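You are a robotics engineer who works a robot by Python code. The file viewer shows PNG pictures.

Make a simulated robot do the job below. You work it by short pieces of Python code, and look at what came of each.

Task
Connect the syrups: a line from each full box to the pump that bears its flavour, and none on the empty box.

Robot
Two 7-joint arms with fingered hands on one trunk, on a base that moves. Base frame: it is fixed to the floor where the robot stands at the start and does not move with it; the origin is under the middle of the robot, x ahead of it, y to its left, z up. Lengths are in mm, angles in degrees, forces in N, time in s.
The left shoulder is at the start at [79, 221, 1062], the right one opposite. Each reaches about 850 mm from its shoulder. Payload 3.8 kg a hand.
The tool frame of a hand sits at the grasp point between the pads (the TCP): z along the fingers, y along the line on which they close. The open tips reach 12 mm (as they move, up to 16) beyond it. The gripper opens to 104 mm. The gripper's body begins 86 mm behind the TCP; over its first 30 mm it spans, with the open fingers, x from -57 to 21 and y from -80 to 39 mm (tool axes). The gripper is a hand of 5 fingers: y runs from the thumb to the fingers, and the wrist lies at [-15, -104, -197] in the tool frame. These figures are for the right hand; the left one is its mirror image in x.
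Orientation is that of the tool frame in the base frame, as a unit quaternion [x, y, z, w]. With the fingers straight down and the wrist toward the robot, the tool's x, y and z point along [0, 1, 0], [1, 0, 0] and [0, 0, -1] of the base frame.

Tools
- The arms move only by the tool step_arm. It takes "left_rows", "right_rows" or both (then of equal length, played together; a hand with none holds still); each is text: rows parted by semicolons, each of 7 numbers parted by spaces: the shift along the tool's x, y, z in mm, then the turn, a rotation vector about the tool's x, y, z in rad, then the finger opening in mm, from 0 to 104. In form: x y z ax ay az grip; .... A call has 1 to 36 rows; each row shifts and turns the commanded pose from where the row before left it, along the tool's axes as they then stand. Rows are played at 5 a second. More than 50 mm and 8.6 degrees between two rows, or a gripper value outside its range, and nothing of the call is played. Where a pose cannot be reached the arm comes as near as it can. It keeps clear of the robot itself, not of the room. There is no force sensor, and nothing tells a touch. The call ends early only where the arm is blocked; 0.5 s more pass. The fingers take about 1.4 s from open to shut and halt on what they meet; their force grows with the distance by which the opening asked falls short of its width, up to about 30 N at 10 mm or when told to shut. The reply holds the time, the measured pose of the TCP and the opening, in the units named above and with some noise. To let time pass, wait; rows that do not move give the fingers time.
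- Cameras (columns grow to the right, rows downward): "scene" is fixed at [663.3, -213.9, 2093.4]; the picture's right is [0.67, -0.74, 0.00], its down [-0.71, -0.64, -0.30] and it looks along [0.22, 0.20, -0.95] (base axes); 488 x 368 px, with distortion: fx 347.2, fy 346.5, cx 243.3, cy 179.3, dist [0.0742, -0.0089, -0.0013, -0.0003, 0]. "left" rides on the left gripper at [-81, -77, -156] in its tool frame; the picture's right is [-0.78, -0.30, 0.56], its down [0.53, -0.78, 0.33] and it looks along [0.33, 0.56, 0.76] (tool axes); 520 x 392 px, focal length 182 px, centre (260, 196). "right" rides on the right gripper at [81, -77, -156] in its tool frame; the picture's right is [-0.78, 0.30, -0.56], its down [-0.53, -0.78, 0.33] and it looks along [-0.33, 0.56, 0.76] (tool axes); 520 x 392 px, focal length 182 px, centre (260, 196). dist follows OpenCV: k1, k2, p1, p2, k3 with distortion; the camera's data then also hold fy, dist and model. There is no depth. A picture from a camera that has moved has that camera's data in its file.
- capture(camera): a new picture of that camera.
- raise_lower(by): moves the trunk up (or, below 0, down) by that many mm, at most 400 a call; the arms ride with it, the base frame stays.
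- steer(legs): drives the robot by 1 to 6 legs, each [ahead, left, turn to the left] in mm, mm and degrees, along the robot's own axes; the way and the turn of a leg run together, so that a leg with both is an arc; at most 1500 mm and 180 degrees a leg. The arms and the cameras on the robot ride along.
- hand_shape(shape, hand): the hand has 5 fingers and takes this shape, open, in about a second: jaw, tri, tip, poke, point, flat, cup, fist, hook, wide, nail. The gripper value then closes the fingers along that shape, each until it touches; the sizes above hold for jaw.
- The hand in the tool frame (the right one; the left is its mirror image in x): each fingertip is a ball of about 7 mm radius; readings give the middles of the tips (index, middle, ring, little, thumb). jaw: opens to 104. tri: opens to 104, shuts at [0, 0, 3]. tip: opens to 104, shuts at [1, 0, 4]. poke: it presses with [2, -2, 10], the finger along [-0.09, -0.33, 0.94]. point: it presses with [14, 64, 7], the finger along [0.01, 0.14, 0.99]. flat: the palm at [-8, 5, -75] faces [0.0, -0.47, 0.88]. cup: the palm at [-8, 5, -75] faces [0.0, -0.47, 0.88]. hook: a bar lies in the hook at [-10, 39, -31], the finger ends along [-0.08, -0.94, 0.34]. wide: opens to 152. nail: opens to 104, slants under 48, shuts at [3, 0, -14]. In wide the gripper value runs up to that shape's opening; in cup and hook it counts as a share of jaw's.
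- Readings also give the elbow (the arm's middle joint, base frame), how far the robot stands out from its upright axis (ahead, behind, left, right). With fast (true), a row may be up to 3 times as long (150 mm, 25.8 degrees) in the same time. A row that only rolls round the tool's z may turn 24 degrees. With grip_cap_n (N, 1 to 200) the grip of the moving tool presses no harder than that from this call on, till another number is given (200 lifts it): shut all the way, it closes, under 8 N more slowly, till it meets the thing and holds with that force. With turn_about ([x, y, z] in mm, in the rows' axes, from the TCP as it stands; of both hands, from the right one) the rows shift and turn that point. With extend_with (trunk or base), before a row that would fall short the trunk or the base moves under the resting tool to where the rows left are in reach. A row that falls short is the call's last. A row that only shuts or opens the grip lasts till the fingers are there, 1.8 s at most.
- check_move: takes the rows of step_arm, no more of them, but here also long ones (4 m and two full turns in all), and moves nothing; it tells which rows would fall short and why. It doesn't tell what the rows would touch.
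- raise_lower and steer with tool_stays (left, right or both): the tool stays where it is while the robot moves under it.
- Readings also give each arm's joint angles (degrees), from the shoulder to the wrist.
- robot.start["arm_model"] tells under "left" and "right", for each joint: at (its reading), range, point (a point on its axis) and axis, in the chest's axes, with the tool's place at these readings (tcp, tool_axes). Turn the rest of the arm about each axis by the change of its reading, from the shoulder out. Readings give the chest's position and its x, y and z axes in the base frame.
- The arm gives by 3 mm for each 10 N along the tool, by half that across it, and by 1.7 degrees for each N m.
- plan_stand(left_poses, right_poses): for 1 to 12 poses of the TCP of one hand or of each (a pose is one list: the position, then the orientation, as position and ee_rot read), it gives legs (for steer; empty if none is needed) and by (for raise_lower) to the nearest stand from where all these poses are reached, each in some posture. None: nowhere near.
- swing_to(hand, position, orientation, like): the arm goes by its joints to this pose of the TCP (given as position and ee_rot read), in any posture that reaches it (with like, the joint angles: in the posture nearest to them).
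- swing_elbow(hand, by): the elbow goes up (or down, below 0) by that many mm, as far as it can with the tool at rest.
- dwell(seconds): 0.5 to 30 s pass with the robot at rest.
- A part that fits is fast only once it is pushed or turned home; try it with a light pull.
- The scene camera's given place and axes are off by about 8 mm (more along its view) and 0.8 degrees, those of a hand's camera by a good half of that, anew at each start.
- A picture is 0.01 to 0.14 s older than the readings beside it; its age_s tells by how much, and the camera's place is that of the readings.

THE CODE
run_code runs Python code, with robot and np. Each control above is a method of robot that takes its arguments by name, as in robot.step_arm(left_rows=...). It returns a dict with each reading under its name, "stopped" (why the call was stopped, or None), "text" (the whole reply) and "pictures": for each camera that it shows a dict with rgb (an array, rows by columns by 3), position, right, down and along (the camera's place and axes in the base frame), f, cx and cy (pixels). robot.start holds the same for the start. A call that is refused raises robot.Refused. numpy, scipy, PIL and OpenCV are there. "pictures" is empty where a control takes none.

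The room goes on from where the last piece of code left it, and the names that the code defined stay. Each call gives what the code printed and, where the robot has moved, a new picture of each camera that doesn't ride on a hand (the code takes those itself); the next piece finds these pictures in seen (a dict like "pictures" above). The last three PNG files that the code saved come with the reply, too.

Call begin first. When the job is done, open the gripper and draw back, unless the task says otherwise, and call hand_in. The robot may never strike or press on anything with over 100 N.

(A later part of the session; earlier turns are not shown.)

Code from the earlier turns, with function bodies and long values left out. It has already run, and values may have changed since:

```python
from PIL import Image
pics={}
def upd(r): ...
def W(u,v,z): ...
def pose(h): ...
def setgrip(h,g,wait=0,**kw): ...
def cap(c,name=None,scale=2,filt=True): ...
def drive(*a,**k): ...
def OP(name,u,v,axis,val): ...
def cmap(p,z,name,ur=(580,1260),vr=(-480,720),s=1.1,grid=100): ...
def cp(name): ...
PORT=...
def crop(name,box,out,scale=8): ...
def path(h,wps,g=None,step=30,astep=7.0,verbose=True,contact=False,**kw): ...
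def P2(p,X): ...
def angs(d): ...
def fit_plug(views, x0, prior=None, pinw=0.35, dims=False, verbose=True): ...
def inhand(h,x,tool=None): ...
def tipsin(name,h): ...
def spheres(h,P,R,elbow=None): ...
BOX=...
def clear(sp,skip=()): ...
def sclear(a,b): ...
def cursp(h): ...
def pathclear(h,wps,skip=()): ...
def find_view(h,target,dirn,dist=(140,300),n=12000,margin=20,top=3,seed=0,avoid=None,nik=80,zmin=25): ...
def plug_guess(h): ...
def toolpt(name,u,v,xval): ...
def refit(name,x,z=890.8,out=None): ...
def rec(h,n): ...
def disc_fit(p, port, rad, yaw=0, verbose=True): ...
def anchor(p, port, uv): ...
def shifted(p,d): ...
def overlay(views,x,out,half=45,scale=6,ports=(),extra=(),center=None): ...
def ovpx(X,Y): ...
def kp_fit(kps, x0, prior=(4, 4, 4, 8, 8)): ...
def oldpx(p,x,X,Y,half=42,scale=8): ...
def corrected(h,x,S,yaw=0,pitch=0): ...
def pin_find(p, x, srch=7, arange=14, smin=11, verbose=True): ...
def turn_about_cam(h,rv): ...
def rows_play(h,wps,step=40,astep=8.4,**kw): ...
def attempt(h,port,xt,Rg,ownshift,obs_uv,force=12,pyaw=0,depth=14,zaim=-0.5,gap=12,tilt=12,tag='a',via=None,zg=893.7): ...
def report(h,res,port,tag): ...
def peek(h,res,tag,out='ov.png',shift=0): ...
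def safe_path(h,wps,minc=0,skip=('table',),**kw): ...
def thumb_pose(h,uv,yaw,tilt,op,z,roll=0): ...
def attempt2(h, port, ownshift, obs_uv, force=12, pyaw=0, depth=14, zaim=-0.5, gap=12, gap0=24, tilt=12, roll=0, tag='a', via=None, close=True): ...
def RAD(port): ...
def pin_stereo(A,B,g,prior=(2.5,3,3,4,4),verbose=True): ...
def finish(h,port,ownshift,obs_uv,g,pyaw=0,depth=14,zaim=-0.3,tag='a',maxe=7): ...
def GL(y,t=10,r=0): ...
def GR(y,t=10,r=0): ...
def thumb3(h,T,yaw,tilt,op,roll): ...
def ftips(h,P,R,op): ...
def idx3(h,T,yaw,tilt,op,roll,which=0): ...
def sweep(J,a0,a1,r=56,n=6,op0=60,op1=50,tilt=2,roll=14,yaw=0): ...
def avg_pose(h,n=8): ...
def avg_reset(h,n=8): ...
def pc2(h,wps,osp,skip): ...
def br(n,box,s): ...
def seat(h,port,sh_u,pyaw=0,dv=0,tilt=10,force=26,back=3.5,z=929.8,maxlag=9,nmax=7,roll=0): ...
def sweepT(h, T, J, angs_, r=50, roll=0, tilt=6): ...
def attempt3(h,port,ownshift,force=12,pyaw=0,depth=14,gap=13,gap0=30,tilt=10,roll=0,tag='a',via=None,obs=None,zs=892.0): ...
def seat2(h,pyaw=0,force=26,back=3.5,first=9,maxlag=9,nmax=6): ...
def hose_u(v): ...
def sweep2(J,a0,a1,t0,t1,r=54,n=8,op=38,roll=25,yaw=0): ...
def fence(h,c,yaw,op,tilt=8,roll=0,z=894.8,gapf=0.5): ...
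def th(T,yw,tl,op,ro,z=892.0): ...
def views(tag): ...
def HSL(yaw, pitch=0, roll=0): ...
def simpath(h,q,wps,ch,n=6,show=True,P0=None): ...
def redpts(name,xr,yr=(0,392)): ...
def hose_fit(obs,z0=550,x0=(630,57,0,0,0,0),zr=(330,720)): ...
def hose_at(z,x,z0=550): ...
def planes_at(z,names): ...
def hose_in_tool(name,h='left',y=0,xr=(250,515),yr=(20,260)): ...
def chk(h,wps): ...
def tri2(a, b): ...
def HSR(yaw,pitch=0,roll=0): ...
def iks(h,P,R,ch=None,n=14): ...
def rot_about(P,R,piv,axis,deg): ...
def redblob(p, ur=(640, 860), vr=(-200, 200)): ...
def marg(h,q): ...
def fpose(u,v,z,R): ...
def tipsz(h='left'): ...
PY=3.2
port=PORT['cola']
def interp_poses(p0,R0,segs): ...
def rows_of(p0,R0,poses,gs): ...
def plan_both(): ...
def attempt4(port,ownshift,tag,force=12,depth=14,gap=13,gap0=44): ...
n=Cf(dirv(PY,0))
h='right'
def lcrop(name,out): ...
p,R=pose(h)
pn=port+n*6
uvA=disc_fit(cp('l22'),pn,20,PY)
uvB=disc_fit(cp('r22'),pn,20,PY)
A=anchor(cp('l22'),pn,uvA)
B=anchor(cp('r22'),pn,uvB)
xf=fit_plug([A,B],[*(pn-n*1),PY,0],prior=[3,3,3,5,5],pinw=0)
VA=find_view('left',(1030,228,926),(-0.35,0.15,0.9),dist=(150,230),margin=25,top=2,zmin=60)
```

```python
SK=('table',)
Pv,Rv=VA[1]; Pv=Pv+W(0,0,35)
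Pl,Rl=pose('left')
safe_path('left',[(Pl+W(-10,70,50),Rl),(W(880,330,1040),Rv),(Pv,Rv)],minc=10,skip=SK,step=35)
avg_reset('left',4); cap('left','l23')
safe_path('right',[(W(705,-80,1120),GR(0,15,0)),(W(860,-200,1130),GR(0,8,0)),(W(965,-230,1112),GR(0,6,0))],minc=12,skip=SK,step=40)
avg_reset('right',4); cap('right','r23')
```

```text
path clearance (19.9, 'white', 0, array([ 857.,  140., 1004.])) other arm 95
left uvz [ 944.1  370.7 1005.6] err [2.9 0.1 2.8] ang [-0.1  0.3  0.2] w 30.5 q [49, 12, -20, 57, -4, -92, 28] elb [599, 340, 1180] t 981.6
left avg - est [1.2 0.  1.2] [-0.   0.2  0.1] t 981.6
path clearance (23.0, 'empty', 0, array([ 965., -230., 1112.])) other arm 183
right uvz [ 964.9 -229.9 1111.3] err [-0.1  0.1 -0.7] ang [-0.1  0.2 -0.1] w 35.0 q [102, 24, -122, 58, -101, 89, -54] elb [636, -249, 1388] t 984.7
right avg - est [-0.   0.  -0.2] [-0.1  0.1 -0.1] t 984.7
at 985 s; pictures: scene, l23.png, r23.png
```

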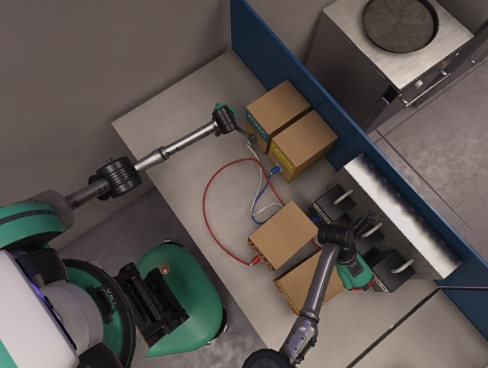

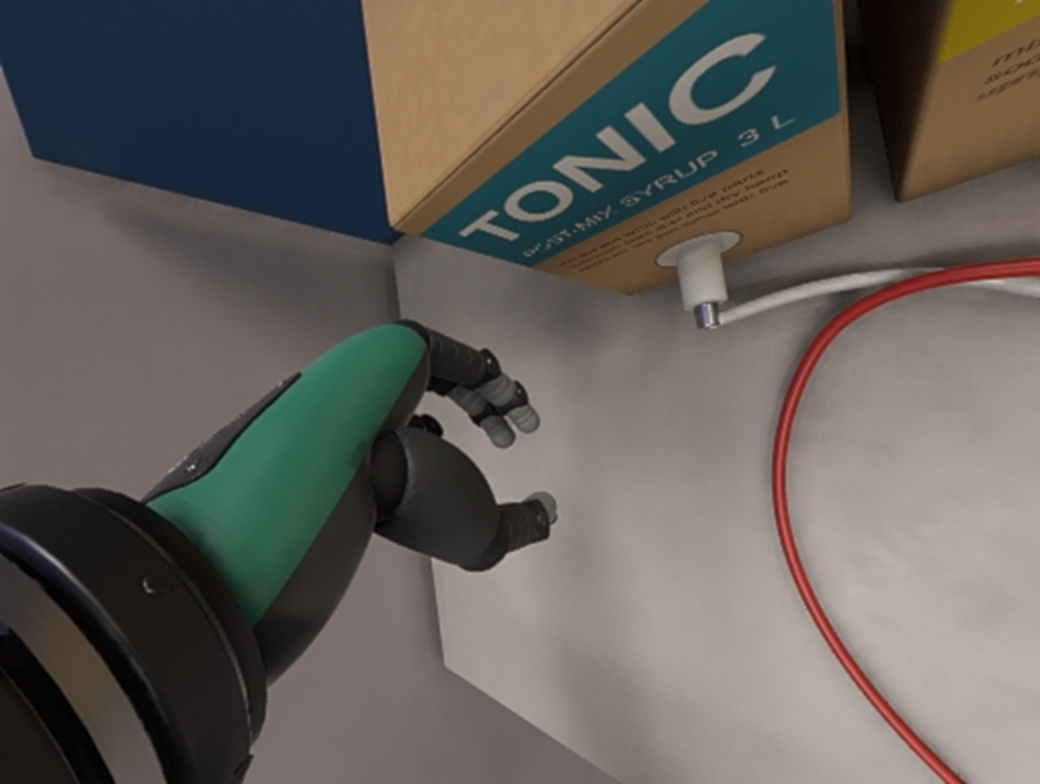

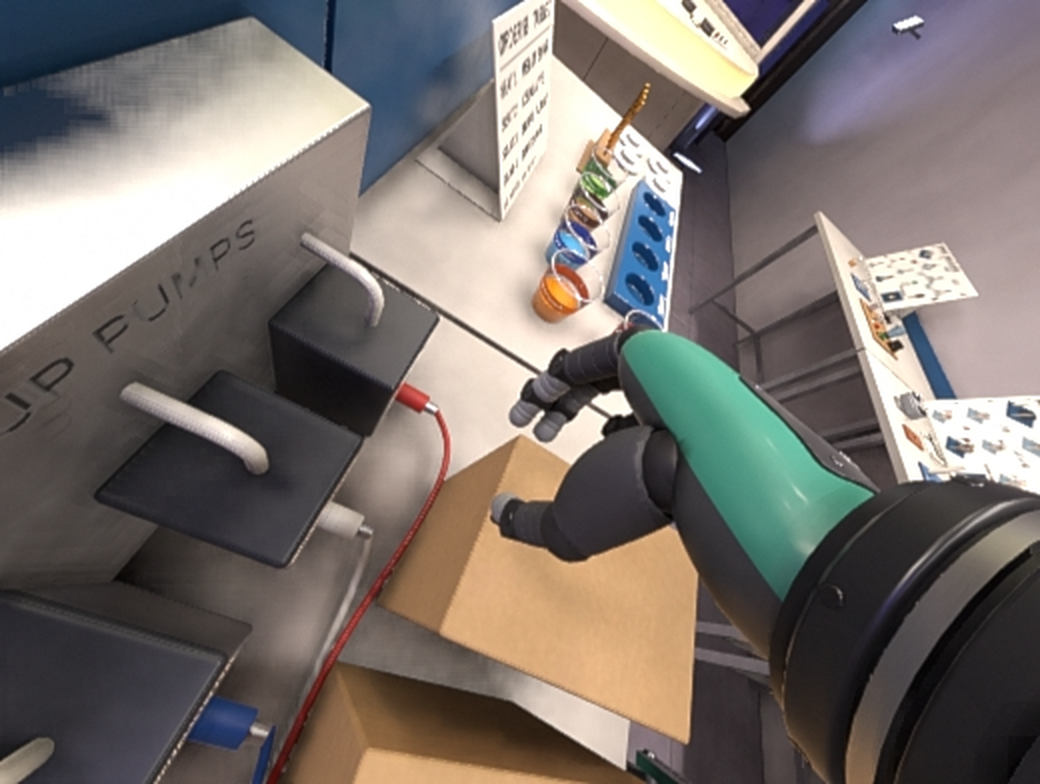

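```python
Pl,Rl=pose('left')
safe_path('left',[(Pl+W(0,-115,25),Rl)],minc=10,skip=SK,step=35)
avg_reset('left',4); cap('left','l24',0)
Pr,Rr=pose('right')
safe_path('right',[(Pr+W(-5,80,0),Rr)],minc=12,skip=SK,step=35)
avg_reset('right',4); cap('right','r24',0)
def patch(name,X,half=26,s=7):
    u,v=P2(cp(name),W(*X)); im=Image.fromarray(pics[name]['rgb'].astype(np.uint8)).crop((int(u)-half,int(v)-half,int(u)+half,int(v)+half)).resize((2*half*s,)*2,Image.BICUBIC)
    a=np.array(im).astype(float); return (255*np.clip(a/max(np.percentile(a,98),60),0,1)**0.75).astype(np.uint8)
d=np.array([12,0,0])
ims=[patch('l23',PORT['tonic']-d),patch('l24',PORT['lemon']-d),patch('r22',pn-d),patch('r24',PORT['pL']-d),patch('r23',PORT['pT']-d),patch('r23',PORT['pC']-d)]
Image.fromarray(np.concatenate([np.concatenate(ims[:3],1),np.concatenate(ims[3:],1)],0)).save('c.png')
for nm,k in (('l23','tonic'),('l24','lemon'),('r24','pL'),('r23','pT'),('r23','pC')):
    print(k,end=' '); xf=fit_plug([cp(nm)],[*PORT[k],0,0],prior=[4,3,0.5,4,1],pinw=0); print('   shoulder - port (u)',round(xf[0]-PORT[k][0],1))
```

```text
path clearance (28.1, 'tonic', 3, array([ 944.,  360., 1008.])) other arm 204
left uvz [ 941.2  256.9 1030.1] err [-3.   1.2 -0.6] ang [ 0.3 -0.4 -0.2] w 30.5 q [52, 2, -25, 56, -8, -99, 36] elb [610, 284, 1188] t 986.1
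left avg - est [-2.2  0.9 -0.4] [ 0.1 -0.2 -0.1] t 986.1
path clearance (22.3, 'empty', 0, array([ 964., -208., 1111.])) other arm 127
right uvz [ 961.3 -148.  1111.4] err [1.4 1.8 0. ] ang [-0.2 -0.1 -0.1] w 35.0 q [100, 15, -120, 56, -99, 93, -49] elb [651, -202, 1384] t 987.3
right avg - est [1.1 1.4 0. ] [-0.1 -0.1 -0.1] t 987.3
tonic plug [1040.87  293.36  939.08    1.39   -1.72] sd [0.38 0.29 1.01 0.44 0.95] tip [1070.85  294.09  938.18]
   shoulder - port (u) -0.6
lemon plug [1041.92  158.34  926.06   -0.77    6.08] sd [0.18 0.12 0.49 0.37 0.89] tip [1071.75  157.94  929.23]
   shoulder - port (u) -0.4
pL plug [1040.64  -62.38  925.85   -1.16    0.25] sd [0.16 0.18 0.5  0.58 1.02] tip [1070.64  -62.99  925.98]
   shoulder - port (u) 0.3
pT plug [1042.92 -192.79  926.02    0.19   -0.06] sd [0.25 0.27 0.54 0.88 0.98] tip [1072.92 -192.69  925.99]
   shoulder - port (u) 2.4
pC plug [1041.28 -321.6   925.85    0.56    0.24] sd [0.22 0.36 0.5  0.97 1.03] tip [1071.28 -321.31  925.97]
   shoulder - port (u) 0.5
at 987 s; pictures: scene, c.png
```

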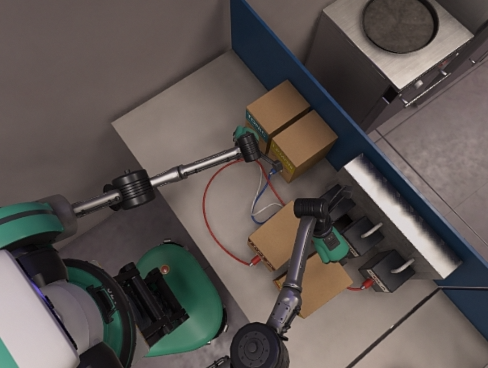

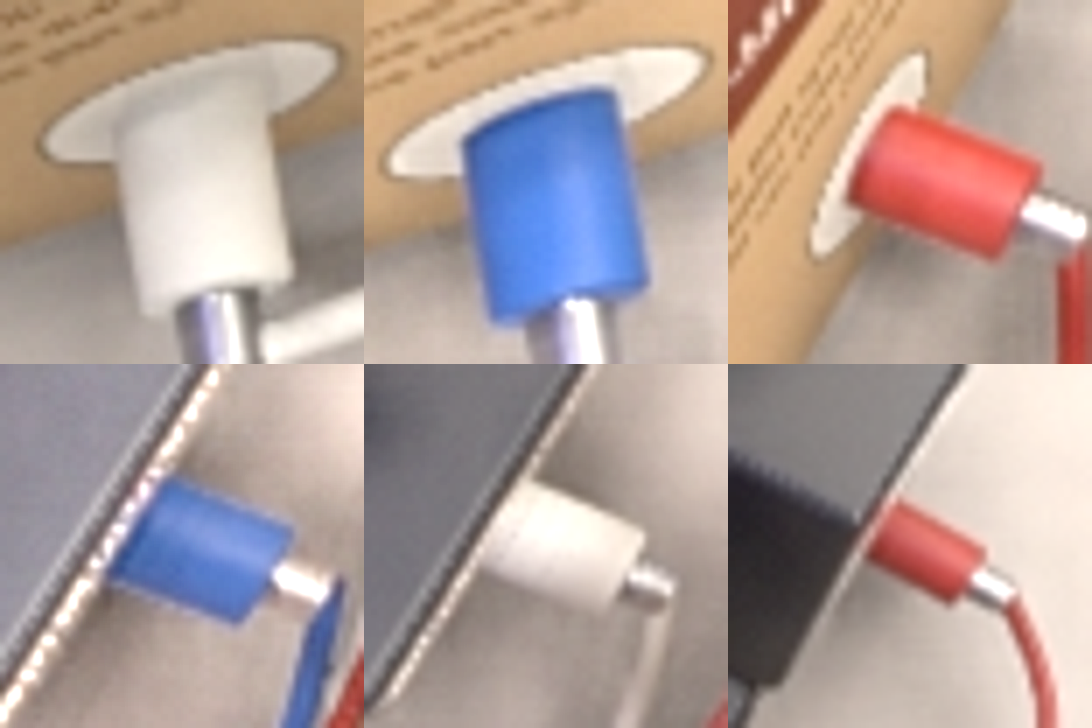

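```python
Pl,Rl=pose('left'); Pr,Rr=pose('right')
safe_path('right',[(Pr+W(-20,-20,35),Rr),(W(740,-290,1160),GR(-5,15,0))],minc=12,skip=SK,step=40)
safe_path('left',[(Pl+W(-50,30,60),Rl),(W(740,340,1120),GL(-50,15,0))],minc=12,skip=SK,step=40)
r=drive(120,40,0)
setgrip('left',100,grip_cap_n=200); setgrip('right',100,grip_cap_n=200)
upd(robot.dwell(seconds=5.0))
cap('scene','snow',3)
cmap(cp('sstart'),1069,'m0.png',ur=(640,1240),vr=(-480,450),s=1.1,grid=50)
cmap(cp('snow'),1069,'m1.png',ur=(640,1240),vr=(-480,450),s=1.1,grid=50)
```

```text
path clearance (25.5, 'empty', 0, array([ 960., -150., 1115.])) other arm 127
right uvz [ 739.  -293.2 1155.9] err [-1.  -3.2 -4.1] ang [ 0.5 -0.3  0.1] w 35.0 q [129, 71, -133, 129, -114, 103, -28] elb [464, -424, 1405] t 989.3
path clearance (37.0, 'tonic', 1, array([ 937.,  260., 1036.])) other arm 330
left uvz [ 740.4  337.4 1115.1] err [ 0.4 -2.6 -4.9] ang [-0.1 -0.  -0. ] w 30.5 q [0, 13, 5, 142, 0, -105, 45] elb [392, 359, 1064] t 991.6
robot [125.8  44.6  -0.5] out [431.0, 376.0, 349.0, 564.0]
left width 97.7 tips [[-9.2, 54.5, 4.5], [7.7, 56.7, 4.4], [25.2, -6.7, -54.1], [36.8, -8.3, -60.9], [-0.3, -57.7, 2.7]]
right width 96.7 tips [[8.7, 57.3, 2.6], [-9.5, 57.5, 4.5], [-25.4, -6.2, -54.7], [-35.8, -9.1, -62.4], [0.2, -57.8, 1.7]]
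at 1002 s; pictures: scene, snow.png, m0.png, m1.png
```

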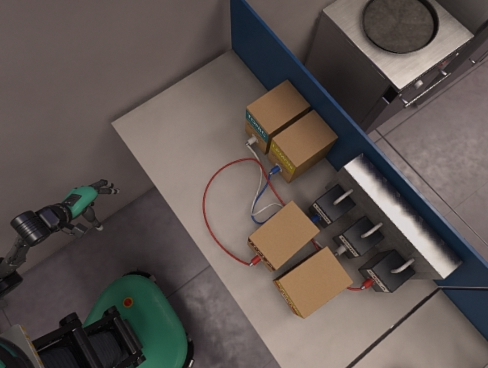

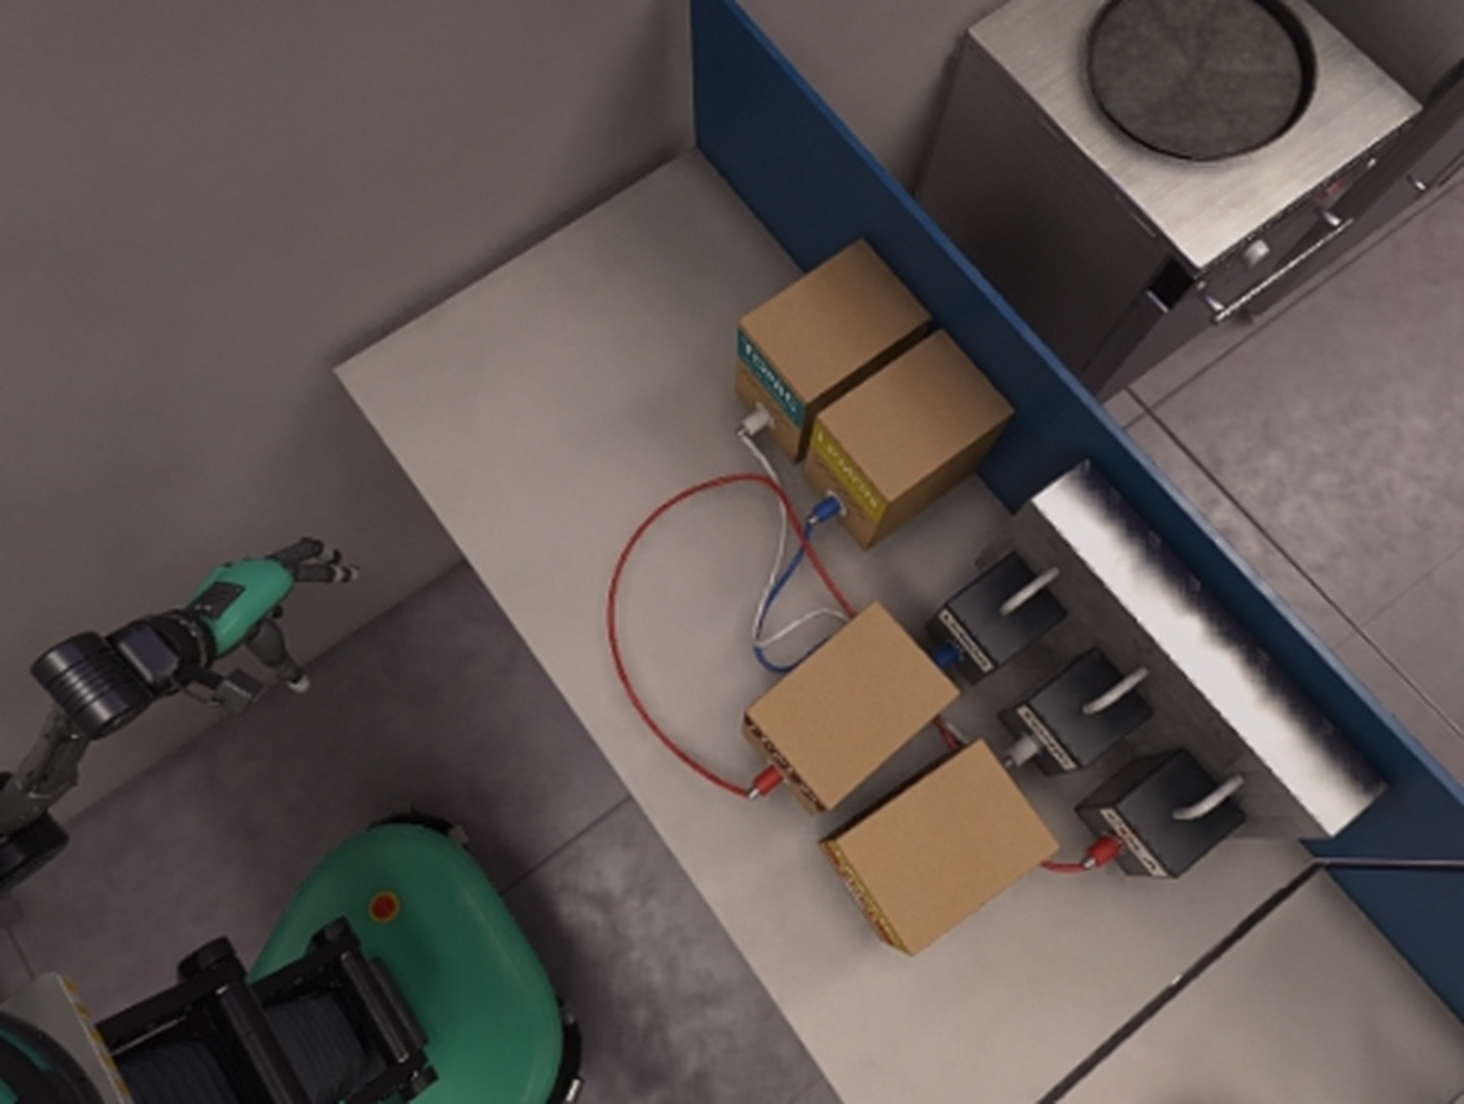

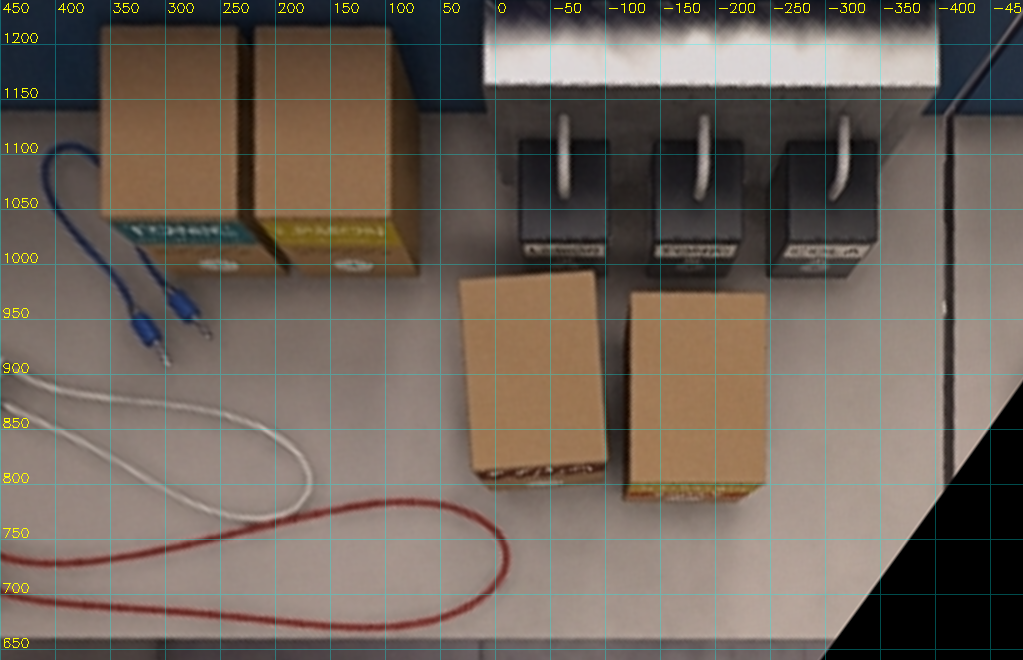

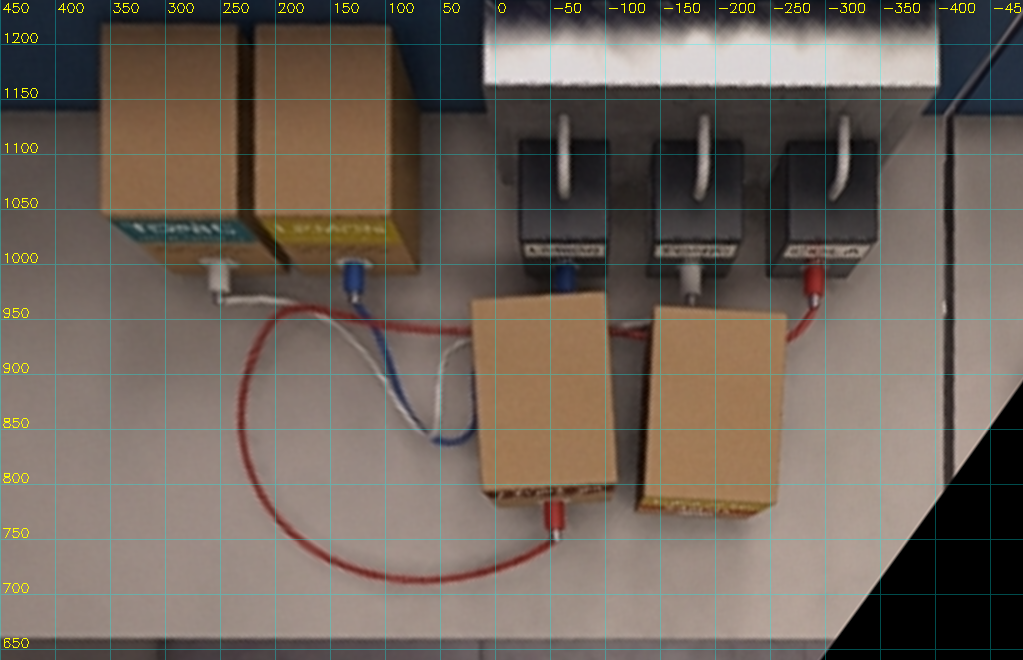

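Request:
hand_in()

```text
Handed in.
```

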